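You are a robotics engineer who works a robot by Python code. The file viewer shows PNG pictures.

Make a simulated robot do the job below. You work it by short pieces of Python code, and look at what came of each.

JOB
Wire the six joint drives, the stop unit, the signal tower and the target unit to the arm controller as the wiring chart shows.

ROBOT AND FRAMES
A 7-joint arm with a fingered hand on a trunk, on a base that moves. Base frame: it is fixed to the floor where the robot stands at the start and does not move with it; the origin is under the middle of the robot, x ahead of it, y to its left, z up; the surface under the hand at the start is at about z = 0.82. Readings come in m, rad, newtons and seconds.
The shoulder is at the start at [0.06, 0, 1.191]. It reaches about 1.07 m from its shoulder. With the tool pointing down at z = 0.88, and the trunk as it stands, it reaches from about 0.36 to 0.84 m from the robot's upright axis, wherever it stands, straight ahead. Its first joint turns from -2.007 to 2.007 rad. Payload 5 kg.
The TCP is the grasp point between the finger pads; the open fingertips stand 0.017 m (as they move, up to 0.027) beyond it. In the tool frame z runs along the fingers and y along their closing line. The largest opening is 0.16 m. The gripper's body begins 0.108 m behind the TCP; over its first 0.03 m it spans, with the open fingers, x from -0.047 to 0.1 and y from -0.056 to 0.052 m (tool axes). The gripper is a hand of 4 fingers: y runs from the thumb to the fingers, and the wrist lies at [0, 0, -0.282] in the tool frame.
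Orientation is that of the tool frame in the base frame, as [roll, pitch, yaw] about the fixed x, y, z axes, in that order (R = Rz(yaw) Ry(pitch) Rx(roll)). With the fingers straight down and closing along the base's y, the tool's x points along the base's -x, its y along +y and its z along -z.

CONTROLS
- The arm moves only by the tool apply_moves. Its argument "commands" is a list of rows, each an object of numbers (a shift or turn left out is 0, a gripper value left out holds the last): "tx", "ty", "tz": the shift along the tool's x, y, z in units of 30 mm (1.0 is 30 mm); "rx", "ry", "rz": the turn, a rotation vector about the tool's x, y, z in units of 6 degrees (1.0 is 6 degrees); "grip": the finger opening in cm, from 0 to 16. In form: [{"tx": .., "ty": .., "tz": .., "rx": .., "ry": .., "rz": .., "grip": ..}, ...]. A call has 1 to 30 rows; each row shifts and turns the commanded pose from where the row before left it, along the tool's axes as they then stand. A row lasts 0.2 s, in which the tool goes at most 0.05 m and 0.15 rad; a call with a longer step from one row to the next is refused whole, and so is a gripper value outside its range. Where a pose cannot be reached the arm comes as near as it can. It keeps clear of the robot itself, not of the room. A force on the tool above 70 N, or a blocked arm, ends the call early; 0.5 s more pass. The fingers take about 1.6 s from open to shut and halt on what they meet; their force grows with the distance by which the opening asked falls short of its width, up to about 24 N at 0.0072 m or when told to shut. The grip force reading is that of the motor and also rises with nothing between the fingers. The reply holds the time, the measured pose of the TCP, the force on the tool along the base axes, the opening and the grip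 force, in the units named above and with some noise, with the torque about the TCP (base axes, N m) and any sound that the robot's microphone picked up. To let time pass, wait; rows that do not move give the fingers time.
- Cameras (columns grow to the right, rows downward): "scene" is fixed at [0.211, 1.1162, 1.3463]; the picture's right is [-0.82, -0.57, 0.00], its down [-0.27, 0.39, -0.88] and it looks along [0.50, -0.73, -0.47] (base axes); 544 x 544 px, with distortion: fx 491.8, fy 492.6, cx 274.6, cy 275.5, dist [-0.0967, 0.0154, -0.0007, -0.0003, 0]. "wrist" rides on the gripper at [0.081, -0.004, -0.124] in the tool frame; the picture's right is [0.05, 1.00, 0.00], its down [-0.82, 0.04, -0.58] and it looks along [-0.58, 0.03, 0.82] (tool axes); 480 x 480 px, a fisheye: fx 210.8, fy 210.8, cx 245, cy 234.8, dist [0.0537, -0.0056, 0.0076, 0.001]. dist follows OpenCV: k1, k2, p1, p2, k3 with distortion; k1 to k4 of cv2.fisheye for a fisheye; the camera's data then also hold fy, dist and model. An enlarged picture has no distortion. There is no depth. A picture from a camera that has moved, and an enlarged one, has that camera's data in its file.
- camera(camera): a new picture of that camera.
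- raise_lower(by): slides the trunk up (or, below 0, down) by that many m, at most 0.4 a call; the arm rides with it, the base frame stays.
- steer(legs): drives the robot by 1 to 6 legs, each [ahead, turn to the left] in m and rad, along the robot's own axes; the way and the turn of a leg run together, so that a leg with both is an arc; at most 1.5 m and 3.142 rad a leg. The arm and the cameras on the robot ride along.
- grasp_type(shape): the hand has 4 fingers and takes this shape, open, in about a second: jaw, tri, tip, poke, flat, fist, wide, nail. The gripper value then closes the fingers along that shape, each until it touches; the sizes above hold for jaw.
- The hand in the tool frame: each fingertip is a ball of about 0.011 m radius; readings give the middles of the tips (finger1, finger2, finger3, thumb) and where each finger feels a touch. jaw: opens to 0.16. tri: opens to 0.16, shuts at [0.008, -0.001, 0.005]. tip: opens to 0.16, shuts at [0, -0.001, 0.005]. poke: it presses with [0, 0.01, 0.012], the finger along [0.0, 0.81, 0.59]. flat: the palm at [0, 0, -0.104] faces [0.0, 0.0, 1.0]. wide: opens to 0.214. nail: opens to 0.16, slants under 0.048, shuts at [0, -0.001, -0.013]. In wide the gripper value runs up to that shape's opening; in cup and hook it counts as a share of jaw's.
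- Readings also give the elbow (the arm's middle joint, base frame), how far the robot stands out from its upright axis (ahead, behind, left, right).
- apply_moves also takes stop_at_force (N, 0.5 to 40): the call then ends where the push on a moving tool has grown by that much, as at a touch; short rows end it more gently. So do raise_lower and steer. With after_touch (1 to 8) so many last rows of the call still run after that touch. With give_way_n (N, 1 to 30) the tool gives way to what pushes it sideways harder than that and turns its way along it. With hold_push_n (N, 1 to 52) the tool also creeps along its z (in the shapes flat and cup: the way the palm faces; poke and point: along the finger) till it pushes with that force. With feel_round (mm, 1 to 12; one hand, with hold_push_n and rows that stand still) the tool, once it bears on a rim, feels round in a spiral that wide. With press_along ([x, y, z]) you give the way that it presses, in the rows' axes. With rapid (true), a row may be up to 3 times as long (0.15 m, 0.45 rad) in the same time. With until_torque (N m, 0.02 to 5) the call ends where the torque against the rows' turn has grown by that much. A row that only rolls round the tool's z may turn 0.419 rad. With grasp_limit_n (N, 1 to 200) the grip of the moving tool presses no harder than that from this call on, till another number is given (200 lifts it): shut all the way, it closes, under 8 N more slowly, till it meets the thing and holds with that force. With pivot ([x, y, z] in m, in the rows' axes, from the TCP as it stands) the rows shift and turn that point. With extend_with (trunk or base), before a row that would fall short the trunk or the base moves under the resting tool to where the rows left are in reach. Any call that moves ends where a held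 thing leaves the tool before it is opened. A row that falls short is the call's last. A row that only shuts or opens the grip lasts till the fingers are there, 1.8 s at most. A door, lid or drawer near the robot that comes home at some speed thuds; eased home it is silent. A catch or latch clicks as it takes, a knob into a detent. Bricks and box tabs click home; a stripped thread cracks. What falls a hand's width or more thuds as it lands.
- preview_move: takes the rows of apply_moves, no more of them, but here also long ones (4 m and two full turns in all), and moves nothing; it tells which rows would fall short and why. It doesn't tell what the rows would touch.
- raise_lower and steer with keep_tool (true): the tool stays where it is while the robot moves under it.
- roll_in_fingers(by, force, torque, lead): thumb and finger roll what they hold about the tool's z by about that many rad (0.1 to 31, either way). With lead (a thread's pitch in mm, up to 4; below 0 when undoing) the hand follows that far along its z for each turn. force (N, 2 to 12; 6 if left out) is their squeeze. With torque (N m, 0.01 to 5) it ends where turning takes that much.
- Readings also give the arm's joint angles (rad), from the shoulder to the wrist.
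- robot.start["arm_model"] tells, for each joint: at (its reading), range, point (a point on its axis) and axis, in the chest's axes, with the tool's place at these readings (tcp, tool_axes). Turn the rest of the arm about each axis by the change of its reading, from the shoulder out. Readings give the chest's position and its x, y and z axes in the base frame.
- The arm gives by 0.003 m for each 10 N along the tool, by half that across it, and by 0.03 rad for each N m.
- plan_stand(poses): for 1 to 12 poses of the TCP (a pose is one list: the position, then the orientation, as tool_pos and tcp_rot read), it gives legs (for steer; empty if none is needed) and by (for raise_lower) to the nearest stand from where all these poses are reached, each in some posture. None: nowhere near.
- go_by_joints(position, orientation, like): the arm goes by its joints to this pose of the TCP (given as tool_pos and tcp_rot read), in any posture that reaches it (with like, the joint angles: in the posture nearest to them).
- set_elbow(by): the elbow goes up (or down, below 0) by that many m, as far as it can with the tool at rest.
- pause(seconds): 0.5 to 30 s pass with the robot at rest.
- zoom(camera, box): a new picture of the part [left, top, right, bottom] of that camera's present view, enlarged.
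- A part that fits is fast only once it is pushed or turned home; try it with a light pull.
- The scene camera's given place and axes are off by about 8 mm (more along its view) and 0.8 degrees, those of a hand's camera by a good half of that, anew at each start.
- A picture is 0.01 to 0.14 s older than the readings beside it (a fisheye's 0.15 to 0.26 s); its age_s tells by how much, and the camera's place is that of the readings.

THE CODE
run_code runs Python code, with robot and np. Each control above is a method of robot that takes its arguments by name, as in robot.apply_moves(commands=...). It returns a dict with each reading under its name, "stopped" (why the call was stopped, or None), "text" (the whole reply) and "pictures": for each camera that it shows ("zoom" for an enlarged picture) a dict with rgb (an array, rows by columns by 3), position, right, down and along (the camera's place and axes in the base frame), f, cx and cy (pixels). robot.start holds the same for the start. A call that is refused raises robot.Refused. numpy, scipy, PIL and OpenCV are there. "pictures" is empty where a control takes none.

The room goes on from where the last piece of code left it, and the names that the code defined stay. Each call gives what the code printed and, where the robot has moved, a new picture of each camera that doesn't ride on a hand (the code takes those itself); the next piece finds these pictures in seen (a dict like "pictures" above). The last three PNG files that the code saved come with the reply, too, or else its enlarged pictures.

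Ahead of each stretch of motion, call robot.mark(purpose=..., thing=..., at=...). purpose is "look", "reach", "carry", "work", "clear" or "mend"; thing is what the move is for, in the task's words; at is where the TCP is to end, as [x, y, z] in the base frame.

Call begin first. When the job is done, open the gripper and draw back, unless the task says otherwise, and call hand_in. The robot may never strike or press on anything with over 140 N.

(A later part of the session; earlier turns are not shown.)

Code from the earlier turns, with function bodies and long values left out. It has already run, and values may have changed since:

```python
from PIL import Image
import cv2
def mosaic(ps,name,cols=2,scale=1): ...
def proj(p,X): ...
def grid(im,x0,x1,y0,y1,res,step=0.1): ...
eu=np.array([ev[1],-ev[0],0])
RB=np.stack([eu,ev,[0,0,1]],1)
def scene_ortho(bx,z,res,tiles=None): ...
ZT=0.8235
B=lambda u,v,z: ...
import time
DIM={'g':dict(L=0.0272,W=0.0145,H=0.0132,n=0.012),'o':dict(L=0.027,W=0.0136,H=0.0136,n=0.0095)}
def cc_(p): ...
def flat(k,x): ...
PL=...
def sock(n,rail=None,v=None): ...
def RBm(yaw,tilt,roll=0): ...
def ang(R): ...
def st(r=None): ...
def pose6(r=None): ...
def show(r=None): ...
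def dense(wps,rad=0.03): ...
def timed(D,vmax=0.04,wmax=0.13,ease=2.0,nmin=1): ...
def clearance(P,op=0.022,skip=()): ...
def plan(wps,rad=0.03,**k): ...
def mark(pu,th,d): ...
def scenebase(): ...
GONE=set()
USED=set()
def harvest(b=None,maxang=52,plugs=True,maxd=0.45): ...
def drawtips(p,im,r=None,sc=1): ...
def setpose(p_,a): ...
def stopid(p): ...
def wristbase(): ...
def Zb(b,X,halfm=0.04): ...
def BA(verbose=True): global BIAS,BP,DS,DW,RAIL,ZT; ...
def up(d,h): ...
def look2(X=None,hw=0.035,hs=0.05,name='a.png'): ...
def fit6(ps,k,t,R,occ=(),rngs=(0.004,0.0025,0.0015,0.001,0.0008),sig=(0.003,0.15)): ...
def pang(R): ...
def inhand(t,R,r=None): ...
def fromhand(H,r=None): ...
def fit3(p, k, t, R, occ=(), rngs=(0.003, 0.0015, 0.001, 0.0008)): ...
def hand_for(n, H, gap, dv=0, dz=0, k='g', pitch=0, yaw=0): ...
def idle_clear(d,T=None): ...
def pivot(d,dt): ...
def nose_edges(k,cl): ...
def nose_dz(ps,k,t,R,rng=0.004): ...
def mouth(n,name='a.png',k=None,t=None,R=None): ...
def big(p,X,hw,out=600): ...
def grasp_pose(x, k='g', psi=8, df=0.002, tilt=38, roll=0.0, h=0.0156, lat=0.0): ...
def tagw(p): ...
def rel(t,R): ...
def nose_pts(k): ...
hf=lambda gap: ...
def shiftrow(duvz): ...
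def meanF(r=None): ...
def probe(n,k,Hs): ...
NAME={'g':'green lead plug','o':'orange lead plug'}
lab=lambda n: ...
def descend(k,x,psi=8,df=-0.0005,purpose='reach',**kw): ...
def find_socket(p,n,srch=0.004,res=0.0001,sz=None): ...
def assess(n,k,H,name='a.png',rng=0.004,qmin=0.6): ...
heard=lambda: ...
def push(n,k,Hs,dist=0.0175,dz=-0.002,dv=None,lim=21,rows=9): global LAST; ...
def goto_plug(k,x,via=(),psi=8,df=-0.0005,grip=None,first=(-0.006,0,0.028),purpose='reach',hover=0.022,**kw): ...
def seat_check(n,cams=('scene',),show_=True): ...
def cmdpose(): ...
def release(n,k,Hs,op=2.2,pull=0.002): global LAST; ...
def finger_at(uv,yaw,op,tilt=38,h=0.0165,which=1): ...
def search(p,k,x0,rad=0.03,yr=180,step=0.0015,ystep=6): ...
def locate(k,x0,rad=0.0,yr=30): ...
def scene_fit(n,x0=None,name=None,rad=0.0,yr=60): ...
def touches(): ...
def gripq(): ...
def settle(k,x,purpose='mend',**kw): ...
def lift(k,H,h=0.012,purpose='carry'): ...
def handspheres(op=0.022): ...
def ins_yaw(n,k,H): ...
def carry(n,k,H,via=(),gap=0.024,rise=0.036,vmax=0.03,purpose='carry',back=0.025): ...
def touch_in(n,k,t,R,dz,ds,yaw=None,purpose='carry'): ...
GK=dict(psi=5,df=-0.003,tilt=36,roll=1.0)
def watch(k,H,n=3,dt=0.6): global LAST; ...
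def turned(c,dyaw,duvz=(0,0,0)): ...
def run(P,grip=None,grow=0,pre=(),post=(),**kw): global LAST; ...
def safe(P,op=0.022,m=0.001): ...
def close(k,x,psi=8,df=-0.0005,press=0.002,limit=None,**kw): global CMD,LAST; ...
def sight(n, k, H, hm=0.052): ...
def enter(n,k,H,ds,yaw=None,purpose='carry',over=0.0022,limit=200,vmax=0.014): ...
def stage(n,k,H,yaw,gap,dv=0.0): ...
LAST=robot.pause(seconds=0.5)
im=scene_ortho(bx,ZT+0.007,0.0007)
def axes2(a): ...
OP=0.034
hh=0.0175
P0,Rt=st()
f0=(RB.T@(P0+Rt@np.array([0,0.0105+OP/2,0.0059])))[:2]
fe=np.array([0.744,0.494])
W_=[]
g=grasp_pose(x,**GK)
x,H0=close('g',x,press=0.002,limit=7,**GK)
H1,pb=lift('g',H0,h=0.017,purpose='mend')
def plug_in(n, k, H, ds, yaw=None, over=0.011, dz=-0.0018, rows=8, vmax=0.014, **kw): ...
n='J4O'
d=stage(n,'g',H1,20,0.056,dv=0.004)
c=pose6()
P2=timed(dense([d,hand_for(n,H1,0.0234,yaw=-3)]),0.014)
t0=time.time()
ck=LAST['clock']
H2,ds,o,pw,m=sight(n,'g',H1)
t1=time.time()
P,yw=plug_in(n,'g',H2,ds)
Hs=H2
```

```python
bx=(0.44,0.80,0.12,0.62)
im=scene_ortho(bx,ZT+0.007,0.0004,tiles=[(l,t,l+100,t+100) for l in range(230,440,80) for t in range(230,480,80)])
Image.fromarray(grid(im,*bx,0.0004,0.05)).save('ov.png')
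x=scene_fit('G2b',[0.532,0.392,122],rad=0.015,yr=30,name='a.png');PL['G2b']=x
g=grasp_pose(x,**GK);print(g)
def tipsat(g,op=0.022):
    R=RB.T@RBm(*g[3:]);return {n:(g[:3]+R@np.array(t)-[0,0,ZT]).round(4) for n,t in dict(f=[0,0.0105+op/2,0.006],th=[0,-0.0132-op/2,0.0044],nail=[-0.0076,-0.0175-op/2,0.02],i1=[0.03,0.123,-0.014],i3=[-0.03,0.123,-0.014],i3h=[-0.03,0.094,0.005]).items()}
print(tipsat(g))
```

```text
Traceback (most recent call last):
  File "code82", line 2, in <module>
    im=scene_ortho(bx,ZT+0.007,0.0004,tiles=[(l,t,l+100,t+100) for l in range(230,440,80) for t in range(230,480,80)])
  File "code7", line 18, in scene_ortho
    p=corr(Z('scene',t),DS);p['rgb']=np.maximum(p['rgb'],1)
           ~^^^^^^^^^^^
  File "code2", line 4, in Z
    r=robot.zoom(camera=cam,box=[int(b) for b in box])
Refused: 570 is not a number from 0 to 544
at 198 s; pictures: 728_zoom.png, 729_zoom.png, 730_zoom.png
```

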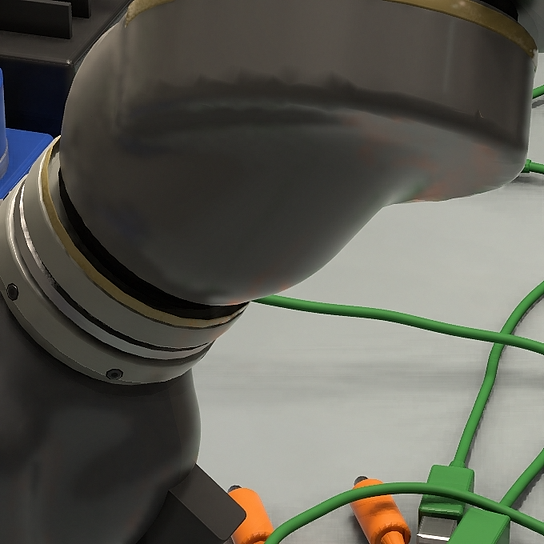

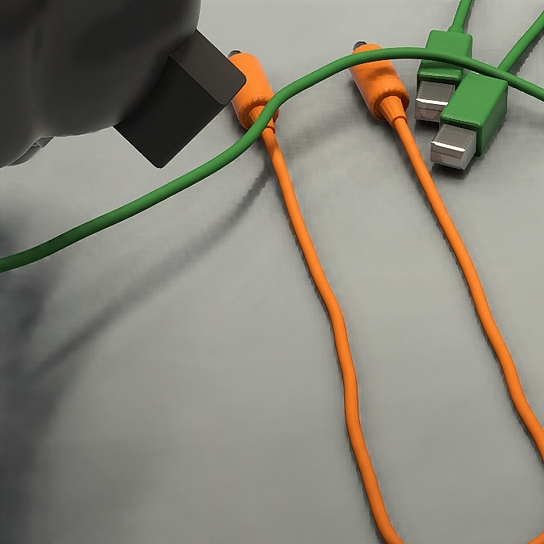

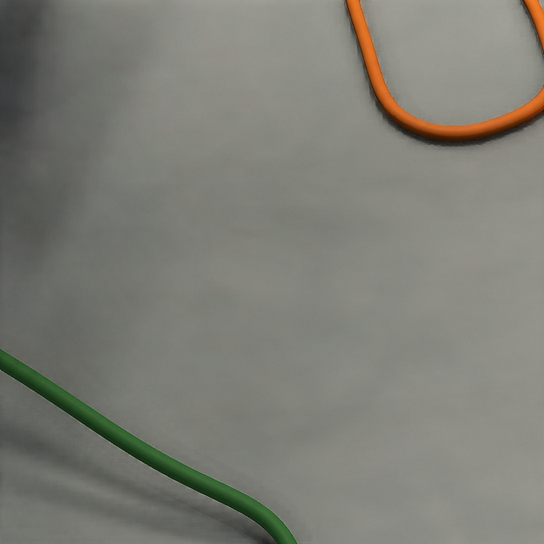

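```python
def topview(bx,res=0.0004,name='ov.png',step=0.05,marks=()):
    sb=cc_(scenebase());C=np.array([proj(sb,B(u,v,ZT+0.007)) for u in bx[:2] for v in bx[2:]]).reshape(-1,2)
    lo=np.clip(C.min(0)-8,0,444);hi=np.clip(C.max(0)+8,0,544)
    ax=[sorted(set(int(min(a,444)) for a in np.arange(lo[i],max(hi[i]-20,lo[i]+1),80))) for i in(0,1)]
    im=grid(scene_ortho(bx,ZT+0.007,res,tiles=[(l,t,l+100,t+100) for l in ax[0] for t in ax[1]]),*bx,res,step)
    for q in marks: cv2.circle(im,(int((bx[3]-q[1])/res),int((bx[1]-q[0])/res)),int((q[2] if len(q)>2 else 0.011)/res),(255,0,255),1)
    Image.fromarray(im).save(name)
def tipsat(g,op=0.022):
    R=RB.T@RBm(*g[3:]);return {n:(g[:3]+R@np.array(t)-[0,0,ZT]).round(4) for n,t in dict(f=[0,0.0105+op/2,0.006],th=[0,-0.0132-op/2,0.0044],nail=[-0.0076,-0.0175-op/2,0.02],i1=[0.03,0.123,-0.014],i3=[-0.03,0.123,-0.014],i3h=[-0.03,0.094,0.005]).items()}
x=scene_fit('G2b',[0.532,0.392,122],rad=0.015,yr=30,name='a.png');PL['G2b']=x
g=grasp_pose(x,**GK);print(g,tipsat(g))
topview((0.44,0.80,0.12,0.62),marks=[list(q[:2])+[0.003 if n_=='nail' else 0.011] for n_,q in tipsat(g).items()])
```

```text
search [  0.535   0.395 128.   ] 0.97
G2b scene [  0.5337   0.3998 125.128 ] rms 0.40 72 of 111 was [ 0.5581  0.3786 63.9414]
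[  0.5489   0.3777   0.8381 120.128   36.       1.    ] {'f': array([0.5657, 0.3915, 0.0134]), 'th': array([0.5266, 0.3678, 0.0155]), 'nail': array([ 0.5212,  0.3681, -0.0015]), 'i1': array([0.6477, 0.4536, 0.0455]), 'i3': array([0.6715, 0.4113, 0.0102]), 'i3h': array([ 0.6406,  0.4063, -0.0047])}
at 198 s; pictures: a.png, ov.png
```

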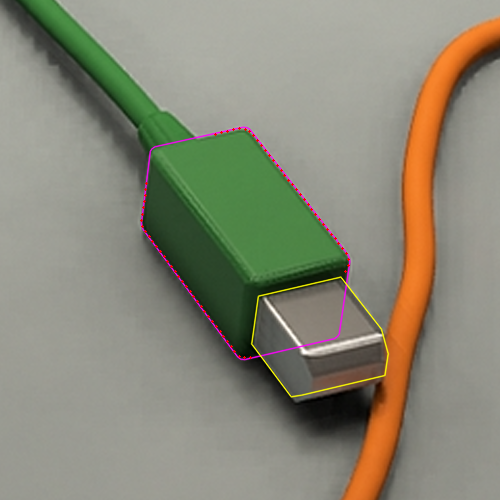

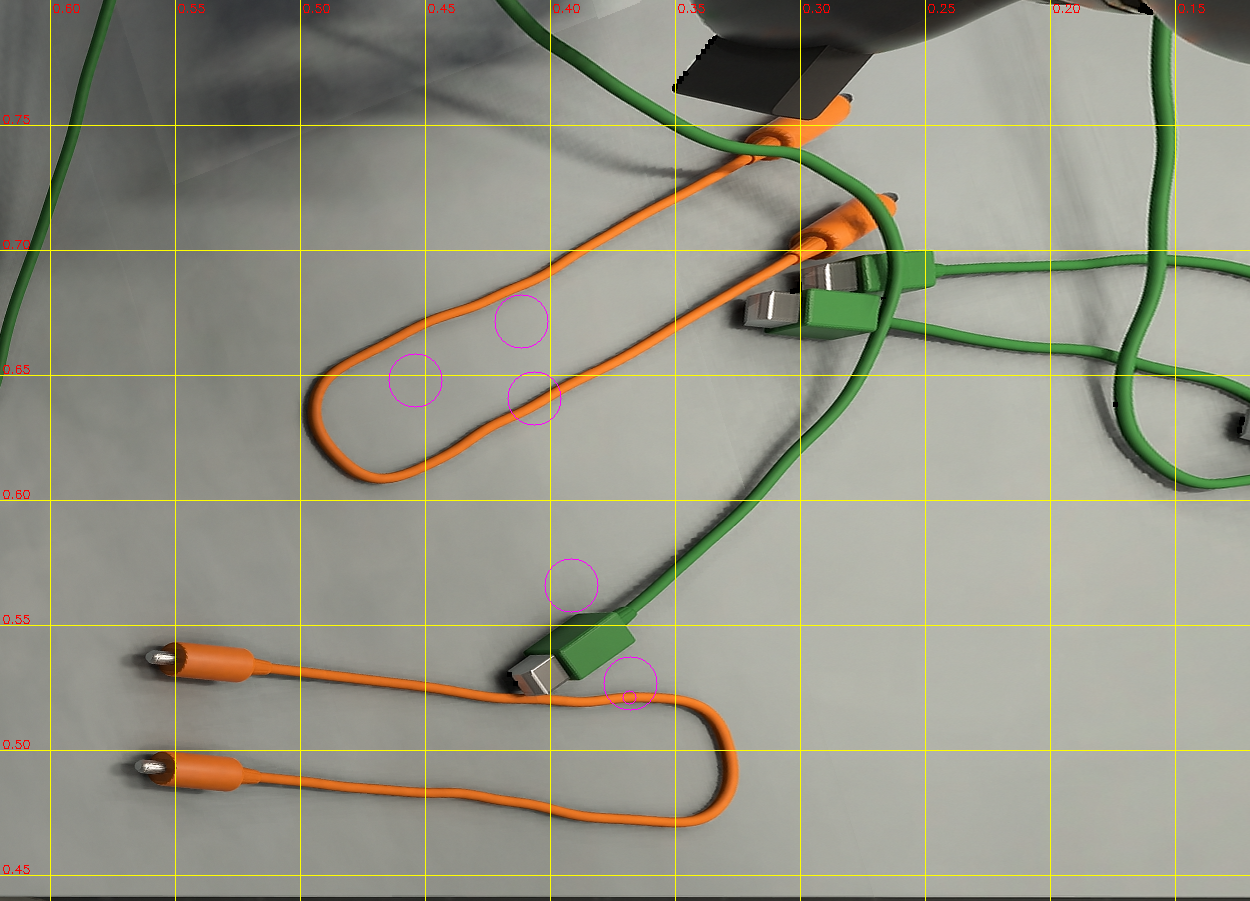

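```python
release('J4O','g',Hs,op=2.2,pull=0.002);GONE.add('G2a2')
x=np.array(PL['G2b']);GK2=dict(GK,lat=-0.002)
x=goto_plug('g',x,via=[[0.73,0.45,0.925,25,36,0]],grip=1.9,**GK2)
print(seat_check('J4O').shape)
look2(hw=0.045);
```

```text
[0.8332 0.4743 0.8787] F [5.3 0.8 0.1] gf 22.4 w 0.0091 slip [-0.2  0.7 -0. ] gap 0.9 ['torque: [0.06, -0.06, 0.05]', 'touch: [-, [-0.0009, 0.0072, 0.0061], -, [-0.0011, -0.0081, 0.0079]]']
reach rows 21 {}
t 205.9 pose [  0.5483   0.3802   0.8618 120.1983  36.2802   1.367 ] F(uvz) [ 0.2  0.1 -0.4] w 0.0189 gf 0.0 stop None
  q [0.81, 0.639, 1.068, 1.801, -0.354, 1.426, -0.688] tips [[0.0308, 0.1236, -0.0143], [0.0006, 0.0196, 0.0068], [-0.0301, 0.1225, -0.0119], [-0.0005, -0.0221, 0.0035]]
  torque: [0.03, -0.03, 0.01] | joints allow a turn about the tool's z of: [4.189, -2.793]
plug [  0.5326   0.4009 123.9702] rms 1.23 n 94
J4O seat: front [-0.3 -0.2 -0.1] ang [-0.3  1.4  5.7] sd 0.33 [100]
(359, 360, 3)
at 206 s; pictures: scene, b.png, a.png
```

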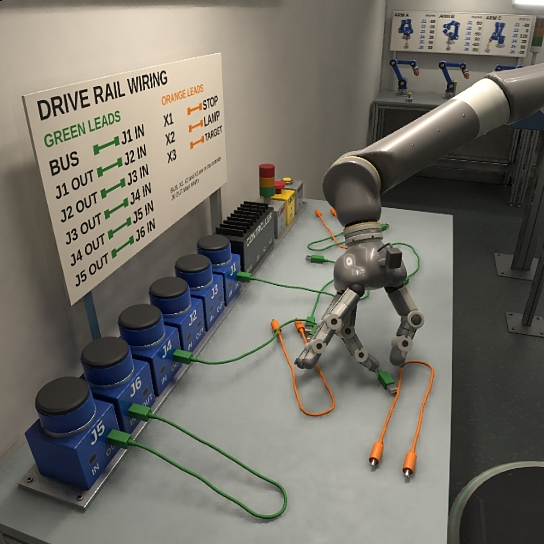

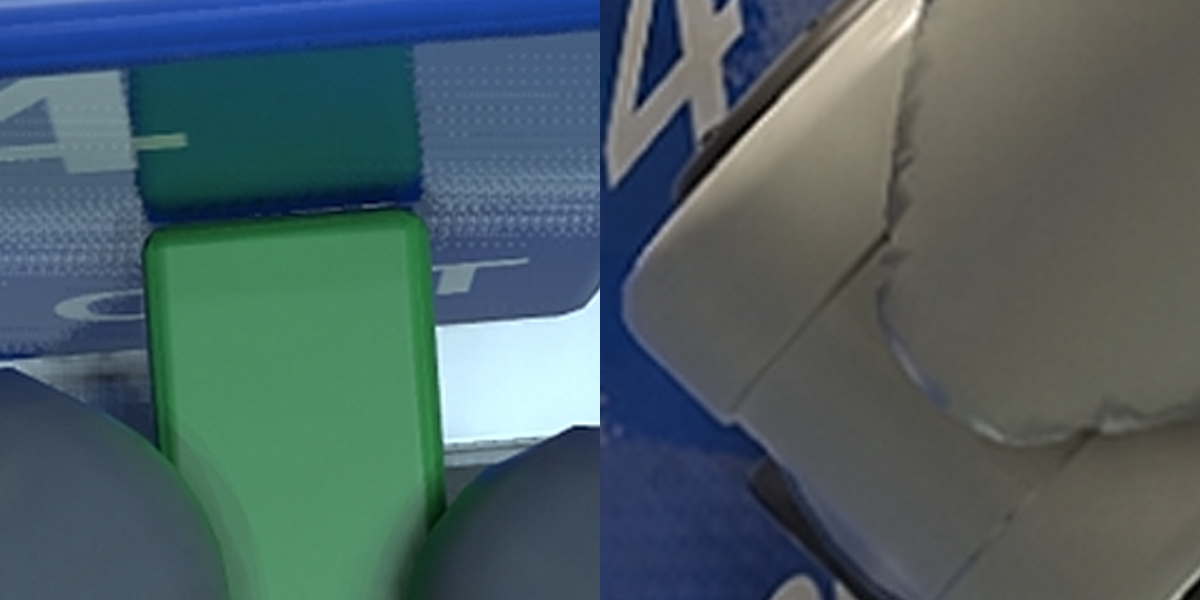

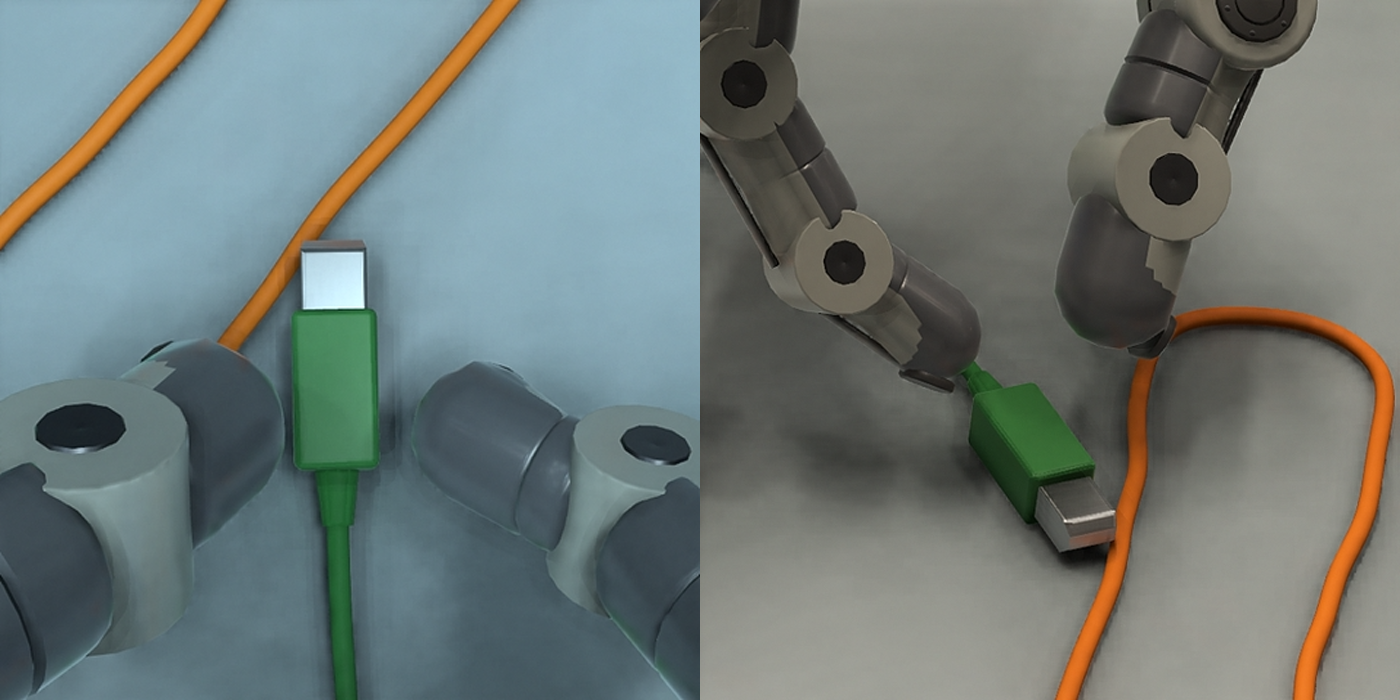

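```python
g=descend('g',x,**GK2);x,p=locate('g',x);rel(*flat('g',x));print(grasp_pose(x,**GK2)-pose6())
look2(hw=0.035,hs=0.035);
```

```text
down: dz 1.6 True ['touch: [-, -, -, [-0.0066, -0.0242, 0.0177]]']
plug [  0.533    0.4004 124.4286] rms 1.11 n 93
  finger [-23.9 -20.9   7.9] thumb [-22.6  20.8  10.5] psi 5.6
[ 0.0008  0.0001 -0.0016  0.6474 -0.1001  0.2318]
at 209 s; pictures: scene, a.png
```

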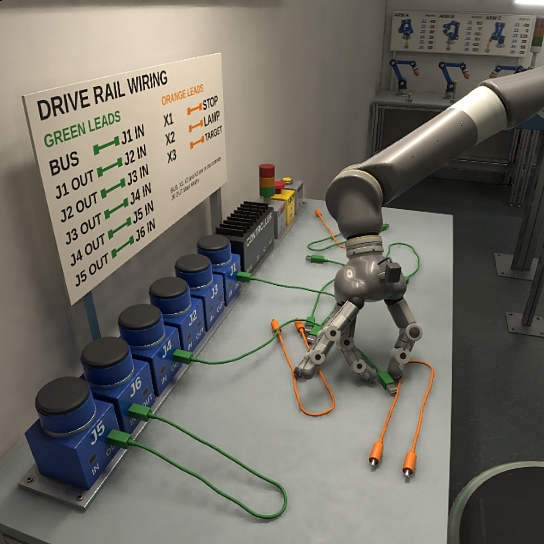

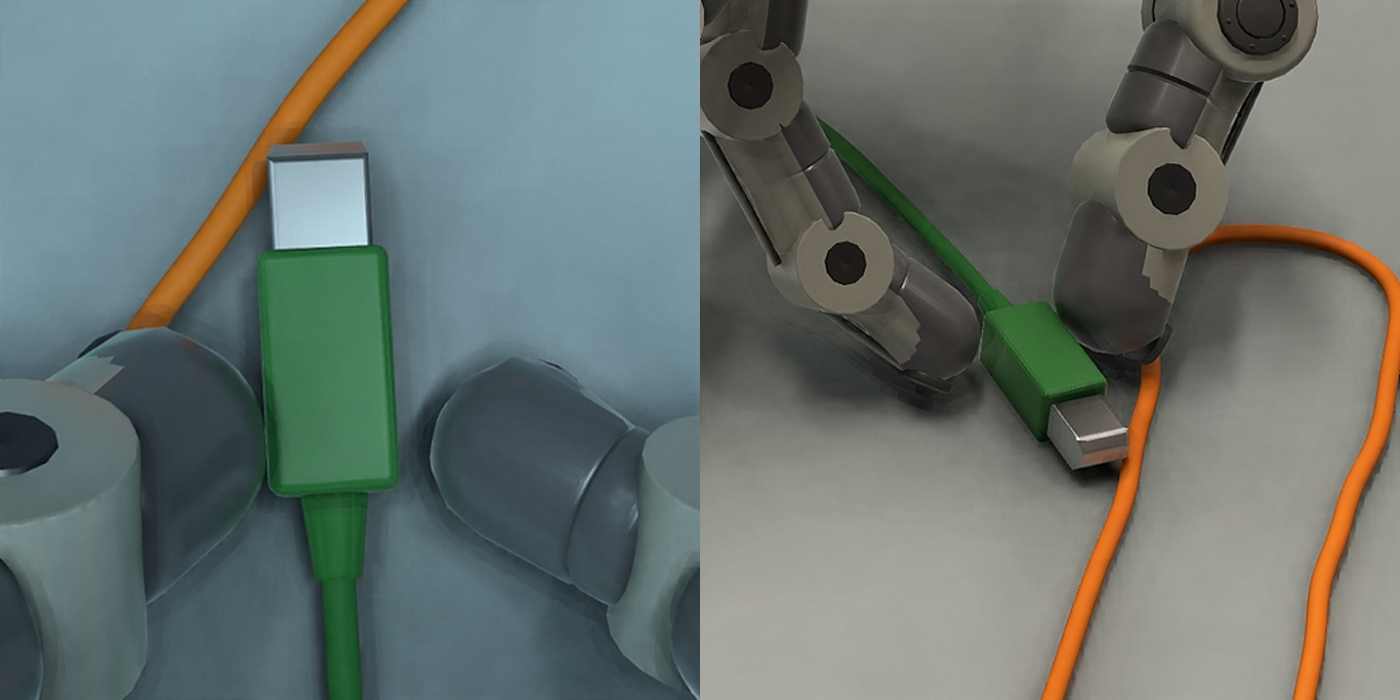

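```python
x,H0=close('g',x,press=0.002,limit=12,**GK2)
H1,pb=lift('g',H0,h=0.017);q=gripq()
assert touches()[1] is not None and max(q)<30
n='J5I';d=stage(n,'g',H1,12,0.056,dv=0.003);c=pose6();print(d,ins_yaw(n,'g',H1))
P=safe(plan([c+[0,0.01,0.05,-4,0,0],[0.585,0.56,0.925,75,36,1],[0.69,0.685,0.905,30,36,1],d],rad=0.06,vmax=0.035,wmax=0.11),0.01)
P2=timed(dense([d,hand_for(n,H1,0.0234,yaw=-3),hand_for(n,H1,0.0,yaw=-3)]),0.014);print(clearance(P2,0.01))
mark('carry','green lead plug to J5 IN',d);run(P,post=[{'tx':0}]*2,grasp_limit_n=200);ck=LAST['clock']
H2,ds,o,pw,m=sight(n,'g',H1);print('q %.2f'%o['q'],o['dv'],o['dz'],ds,len(m['I']),H2[0]-H1[0],touches(),LAST['grip_force'])
mosaic([pw,o['im']],'a.png')
assert o['q']>0.6 and len(m['I'])>20 and touches()[1] is not None
P,yw=plug_in(n,'g',H2,ds);print(ck,LAST['clock'],len(P),yw)
Hs=H2;probe(n,'g',Hs);gripq();mouth(n,'b.png')
```

```text
plug [  0.533    0.4004 124.428 ] rms 1.09 n 93
  finger [-23.9 -20.9   7.9] thumb [-22.6  20.8  10.5] psi 5.6
  xy error [0.8 0.1]
plug [  0.5354   0.4023 126.1758] rms 2.20 n 72
  finger [-24.5 -14.    7.8] thumb [-21.  20.  10.] psi 7.5
  w 0.0096 gf 11.7 F [-0.5  0.   6.5]
  normals down: finger 3 thumb 15 w 0.01 gf 4.8
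  finger [-23.8 -14.3   7.8] thumb [-22.   18.7  10.1] psi 5.3
  normals down: finger 3 thumb 15 w 0.01 gf 4.8
[ 0.7768  0.6888  0.8784  6.6702 35.9282  0.7703] -1.7614519272182543
rows 21 {'table': 0.0129}
{'drives': 0.0017, 'cyl': 0.0067}
q 0.93 0.0018000000000000002 -0.0002 [-0.0001  0.0018  0.    ] 57 [-0.      0.0006 -0.    ] [None, [-0.0014, 0.0058, 0.0058], None, [-0.0009, -0.0098, 0.0074]] 10.7
215.6 219.8 20 -2.6733345061493083
[0.8314 0.6909 0.8801] F [-6.   2.7 -0.2] gf 24.0 w 0.0107 slip [-0.  -1.8 -0. ] gap 1.6 ['torque: [0.07, 0.07, -0.08]', 'touch: [-, [-0.0015, 0.0084, 0.0069], -, [-0.002, -0.0077, 0.0072]]']
  normals down: finger 12 thumb 29 w 0.0107 gf 24.0
at 220 s; pictures: scene, a.png, b.png
```

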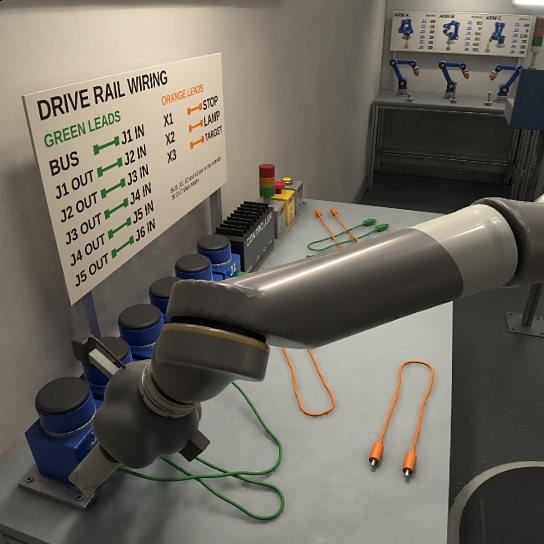

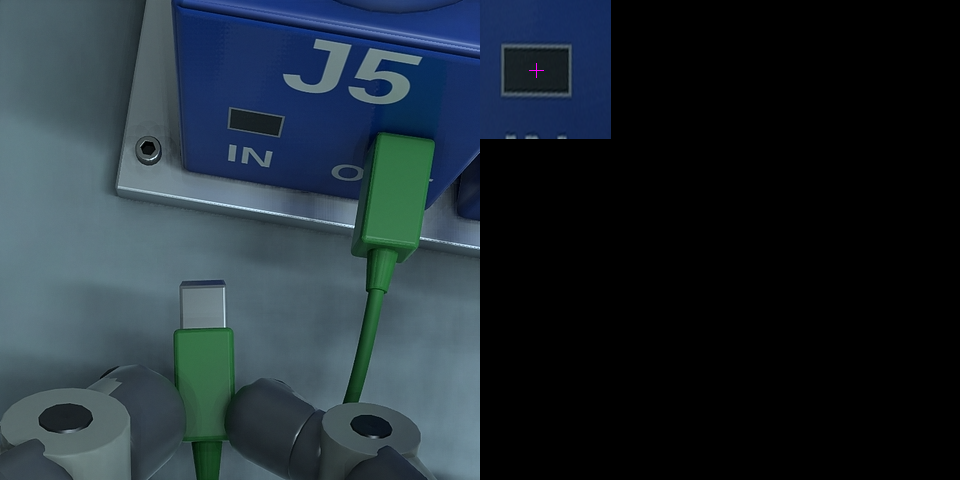

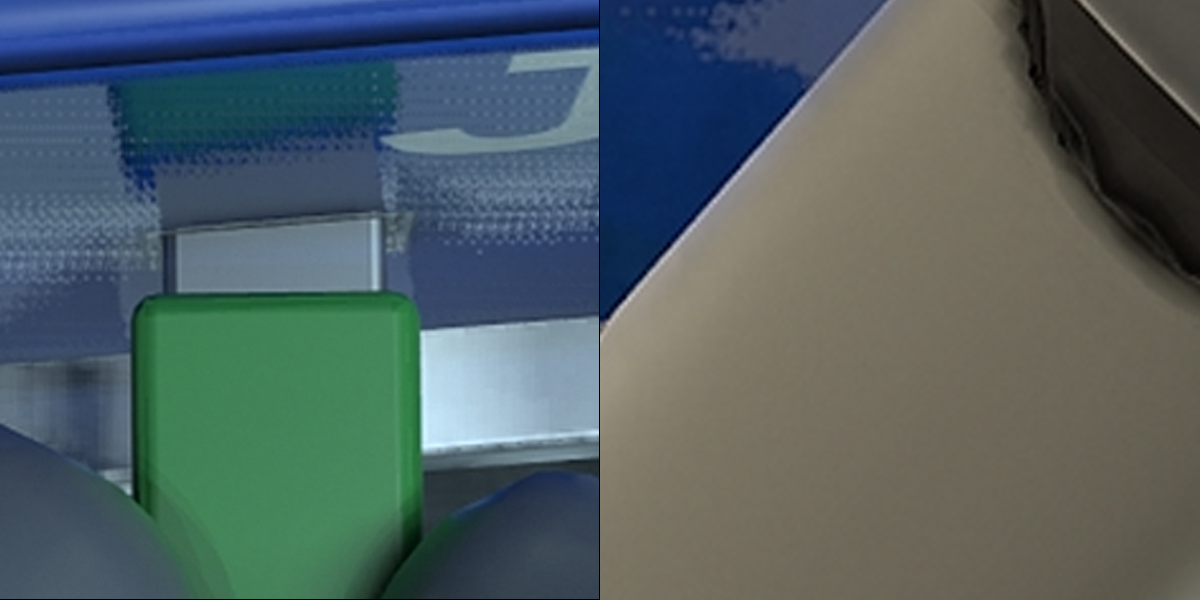

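```python
def press_more(n,k,Hs,dyaw=2.0,dist=0.0135,dz=-0.002,dv=0.0,lim=24,rows=9):
    p,R=cmdpose();c=np.r_[RB.T@p,ang(R)]
    P=np.array([turned(c,dyaw*min(1,i/2),(dist*max(0,i-1)/(rows-1),dv*min(1,i/2),dz*min(1,i/3))) for i in range(1,rows+1)])
    mark('work',NAME[k]+' into '+lab(n),pose6()+[0.004,0,0,0,0,0]);run(P,stop_at_force=lim);probe(n,k,Hs);gripq();mouth(n,'b.png');return heard()
print(press_more('J5I','g',Hs))
```

```text
[0.8355 0.6921 0.8792] F [-23.5  -2.5   2.2] gf 23.9 w 0.0108 slip [-0.1 -2.8 -0. ] gap -2.4 ['torque: [-0.03, -0.01, -1.04]', 'touch: [[0.037, 0.0975, 0.0095], [-0.0017, 0.0075, 0.0059], -, [-0.0019, -0.0068, 0.0066]]', 'heard: snap']
  normals down: finger 5 thumb 27 w 0.0108 gf 23.9
['heard: snap']
at 222 s; pictures: scene, b.png
```

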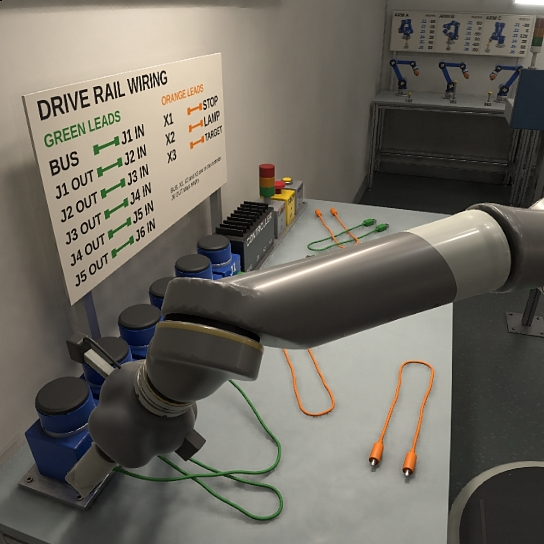

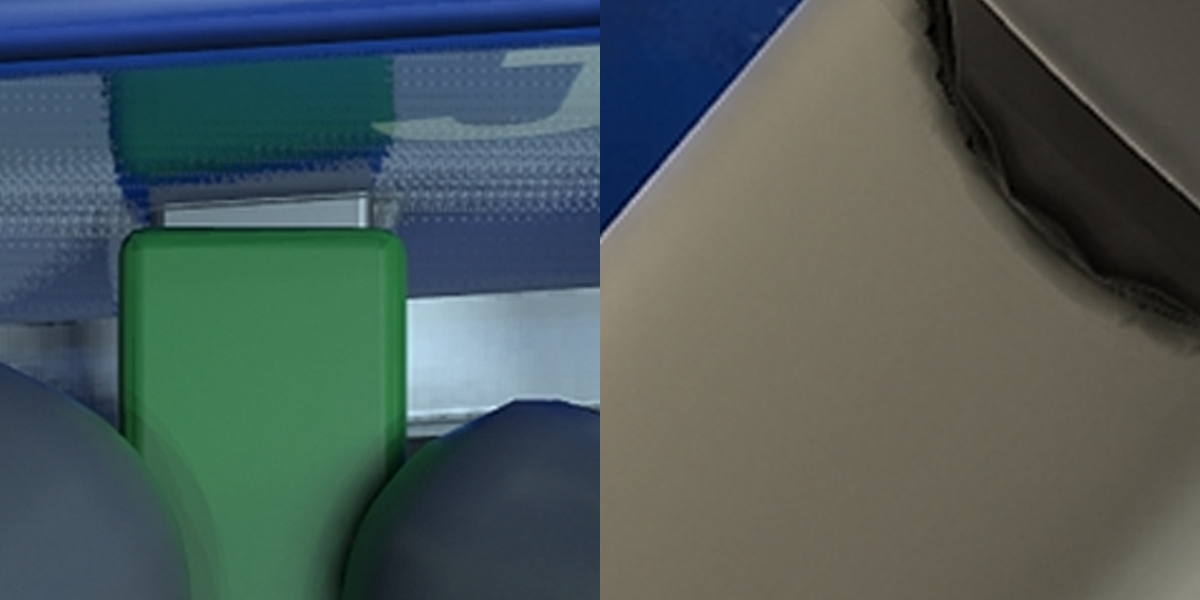

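```python
F=meanF();p,R=cmdpose();c=np.r_[RB.T@p,ang(R)];print(c,pose6())
b=np.array([F[0]*0.00038,0,0.0003]);mark('work','green lead plug into J5 IN',pose6())
LAST=robot.apply_moves(commands=[shiftrow(b/2),shiftrow(b/2),{'tx':0}]);probe('J5I','g',Hs);gripq();mouth('J5I','b.png');print(pose6())
look2(X=sock('J5I')-eu*0.015,hw=0.06,hs=0.05);
```

```text
[ 0.8449  0.6931  0.8783 -6.8012 35.4718  0.9609] [ 0.8355  0.6921  0.8792 -6.8012 35.4718  0.9609]
[0.8348 0.6905 0.881 ] F [-5.3  3.   1.3] gf 23.7 w 0.0105 slip [-2.9 -1.8 -0. ] gap 1.0 ['torque: [0.03, -0.12, -0.71]', 'touch: [[0.0363, 0.0968, 0.0087], [-0.0011, 0.0078, 0.0066], -, [-0.0026, -0.0073, 0.0075]]']
  normals down: finger 7 thumb 34 w 0.0105 gf 23.7
[ 0.8348  0.6905  0.881  -6.3016 35.9308  1.0018]
at 223 s; pictures: scene, b.png, a.png
```

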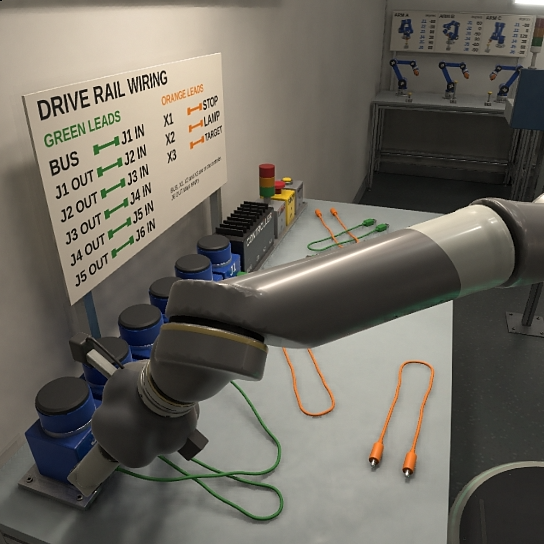

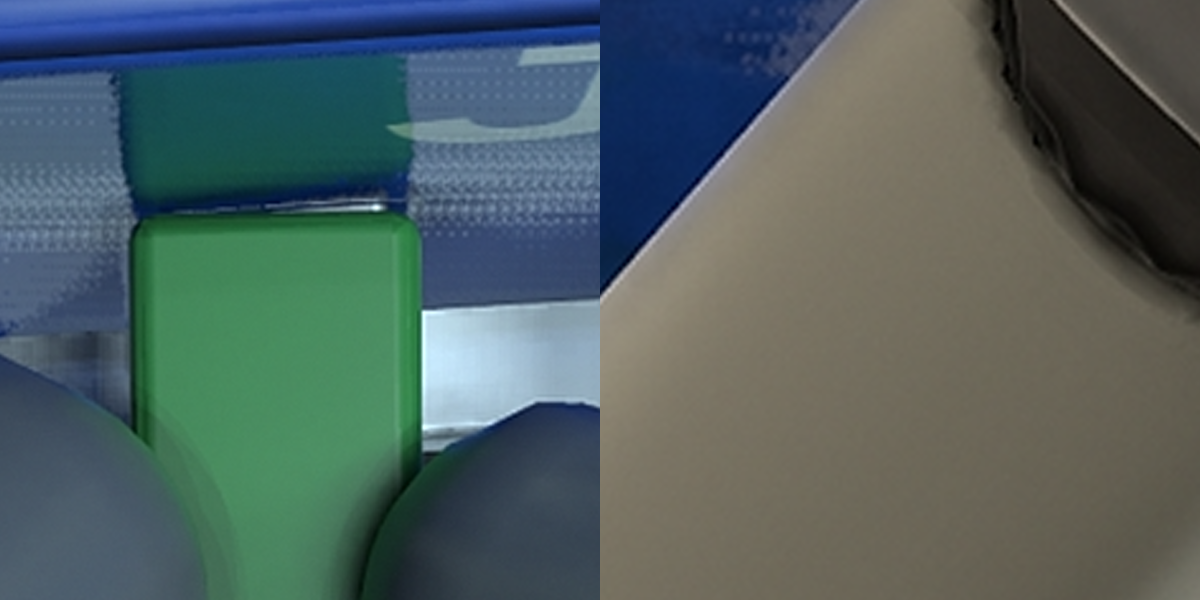

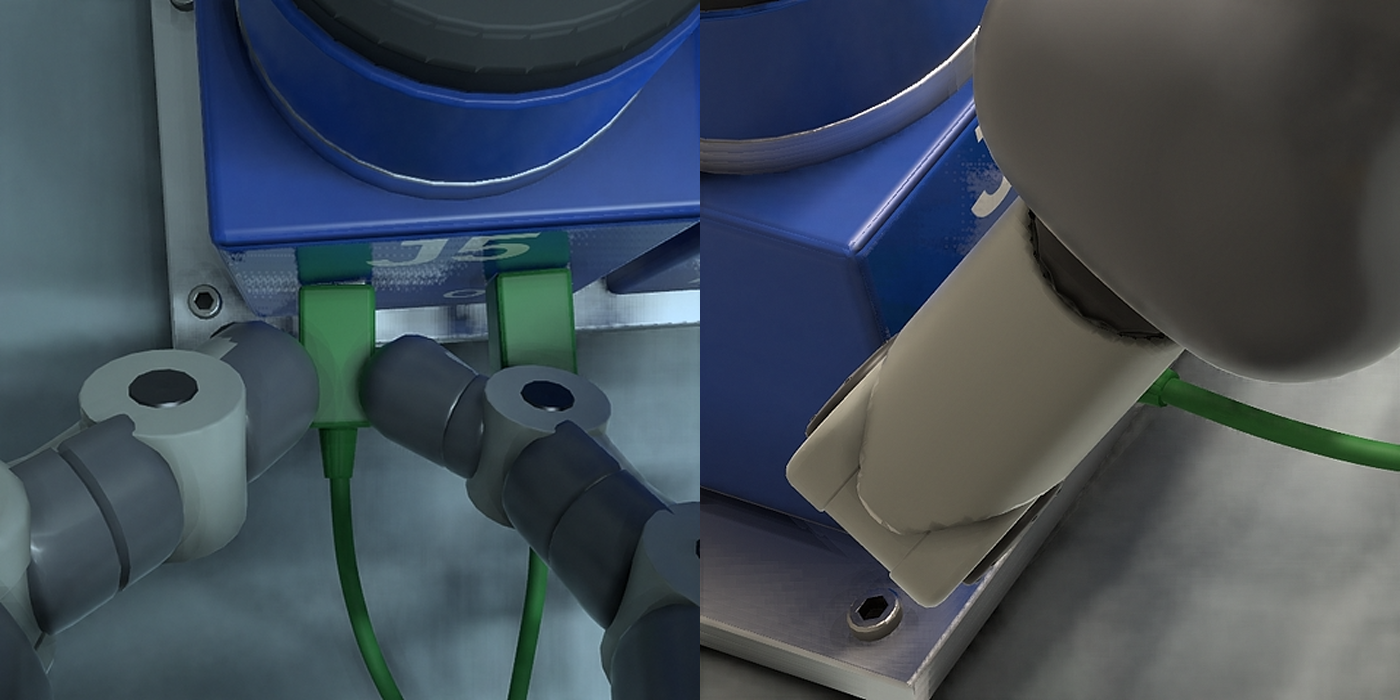

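```python
release('J5I','g',Hs,op=1.9,pull=0.002);GONE.add('G2b');show()
wb=wristbase();Image.fromarray(wb['rgb']).resize((960,960)).save('w.png')
p=Zb(wb,B(0.68,0.25,ZT+0.007),0.16);Image.fromarray(p['rgb']).resize((800,800)).save('a.png')
```

```text
[0.8347 0.6907 0.8779] F [1.4 1.8 2.3] gf 24.0 w 0.0102 slip [-2.6 -1.5 -0. ] gap 0.6 ['torque: [-0.02, -0.16, -0.44]', 'touch: [[0.0369, 0.0987, 0.0094], [-0.0005, 0.0084, 0.0068], -, [-0.002, -0.007, 0.0074]]']
t 224.8 pose [ 0.834   0.6904  0.8775 -4.8418 35.9278  0.7235] F(uvz) [1.2 2.8 2.4] w 0.0208 gf 0.0 stop None
  q [-0.744, 0.979, -0.195, 0.757, -0.634, 1.143, 2.185] tips [[0.0301, 0.1246, -0.0158], [-0.0003, 0.0192, 0.0054], [-0.0305, 0.1221, -0.0122], [-0.0001, -0.023, 0.0039]]
  mean force: [0.04, 2.24, 2.44] | torque: [-0.04, -0.01, 0.02] | touch: [-, [-0.0033, 0.0347, 0.004], -, -] | joints allow a turn about the tool's z of: [0.873, -5.236]
at 225 s; pictures: scene, b.png, w.png, a.png
```

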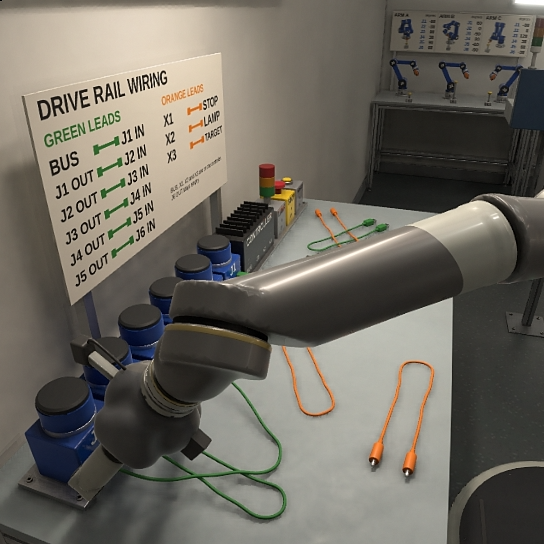

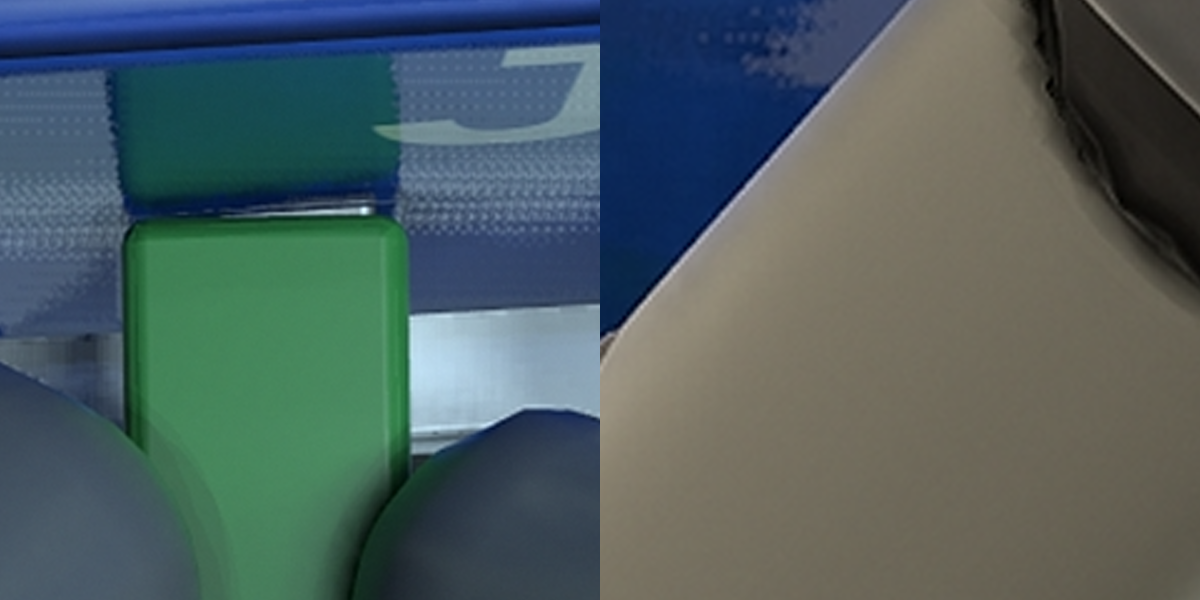

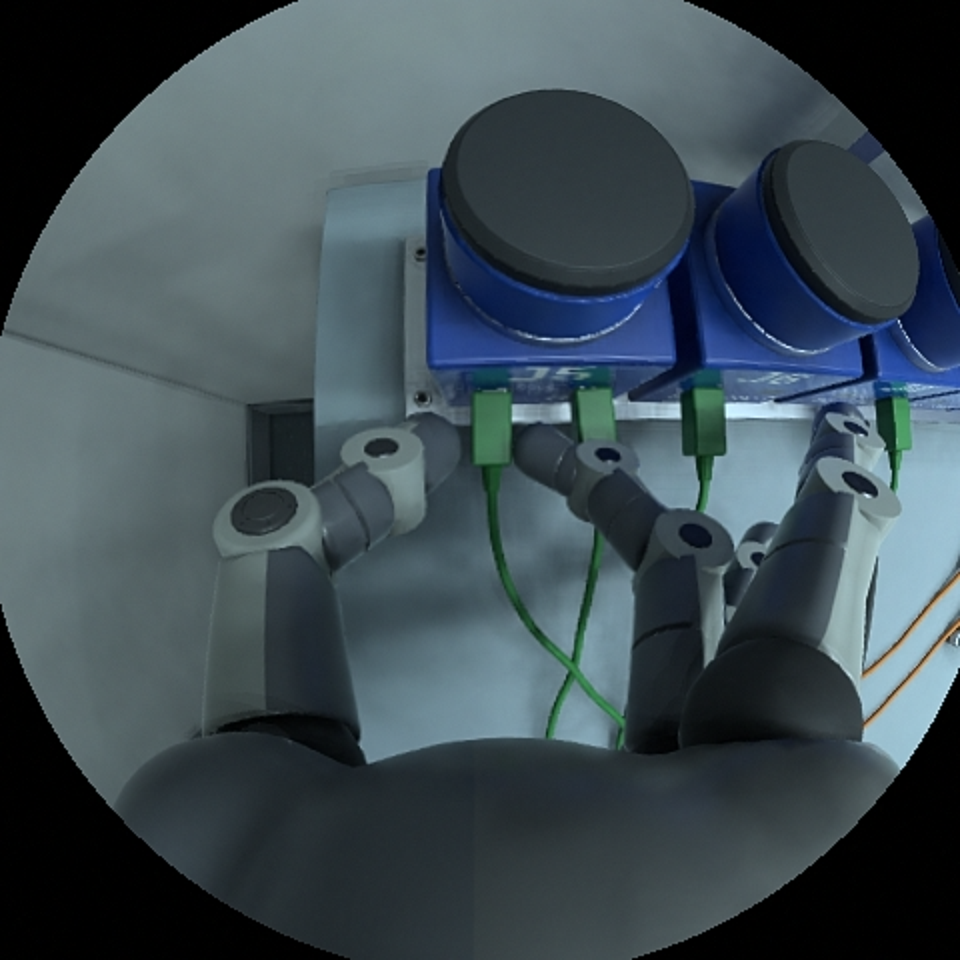

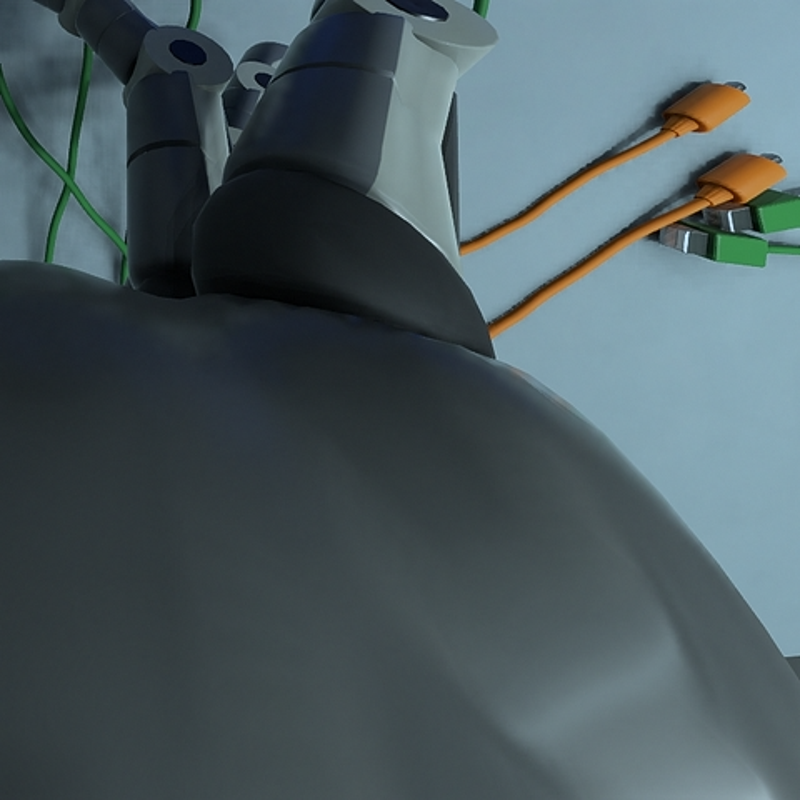

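```python
Hg=H2
U0=set(USED)
for n,nb in [('X3','X2'),('J2I','J4O'),('J2O','J2I'),('J4I','J4O'),('J3I','J2O'),('X1','BUS')]:
    USED.clear();USED.add(nb)
    print(n,nb,[clearance([hand_for(n,Hg,0.0,yaw=-2)],op) for op in (0.0105,0.019)])
USED.clear();USED.update(U0)
```

```text
X3 X2 [{'ctl': 0.0095, 'fins': 0.0195, 'units': -0.001, 'tower': 0.014}, {'ctl': 0.009, 'fins': 0.019, 'units': 0.0142}]
J2I J4O [{'drives': -0.0013, 'cyl': 0.0037}, {'drives': 0.0087, 'cyl': 0.0137}]
J2O J2I [{'drives': -0.0013, 'cyl': 0.0037}, {'drives': 0.0087, 'cyl': 0.0137}]
J4I J4O [{'drives': -0.0014, 'cyl': 0.0036}, {'drives': 0.0086, 'cyl': 0.0136}]
J3I J2O [{'drives': -0.0013, 'cyl': 0.0037}, {'drives': 0.0088, 'cyl': 0.0138}]
X1 BUS [{'ctl': -0.0011, 'fins': 0.0089}, {'ctl': 0.009, 'fins': 0.019, 'units': 0.0165}]
at 225 s; pictures: none, as the robot has not moved
```

```python
xa=np.array([0.690,0.275,90.]);g=grasp_pose(xa,**GK);hov=up(g,0.04)+[0.004,-0.012,0,0,0,0];c=pose6()
P=safe(plan([c+[-0.006,0.001,0.03,0,0,0],[0.75,0.60,0.925,10,36,1],[0.70,0.33,0.92,65,36,1],up(hov,0.02),hov],rad=0.04))
mark('reach','green lead plug',hov);run(P);show()
look2(X=B(0.685,0.26,ZT+0.007),hw=0.06,hs=0.05)
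xa,p=locate('g',xa,rad=0.006);xb,p=locate('g',[0.674,0.297,92],rad=0.006)
```

```text
rows 16 {'drives': 0.0113, 'cyl': 0.0164}
t 228.6 pose [ 0.6923  0.2341  0.8793 85.04   36.0466  1.093 ] F(uvz) [0.6 0.1 0. ] w 0.0198 gf 0.0 stop None
  q [0.59, 0.552, 0.4, 1.545, 0.038, 1.433, -0.698] tips [[0.0301, 0.1246, -0.0158], [-0.0007, 0.0221, 0.0051], [-0.0293, 0.1255, -0.0149], [-0.0001, -0.023, 0.0039]]
  torque: [0.02, -0.04, 0.0] | joints allow a turn about the tool's z of: [5.061, -2.967]
search [ 0.693  0.281 96.   ] 0.8
plug [ 0.6901  0.2865 97.0655] rms 0.77 n 91
search [  0.668    0.3015 122.    ] 0.69
plug [ 0.6762  0.3047 80.853 ] rms 2.63 n 54
at 229 s; pictures: scene, a.png
```

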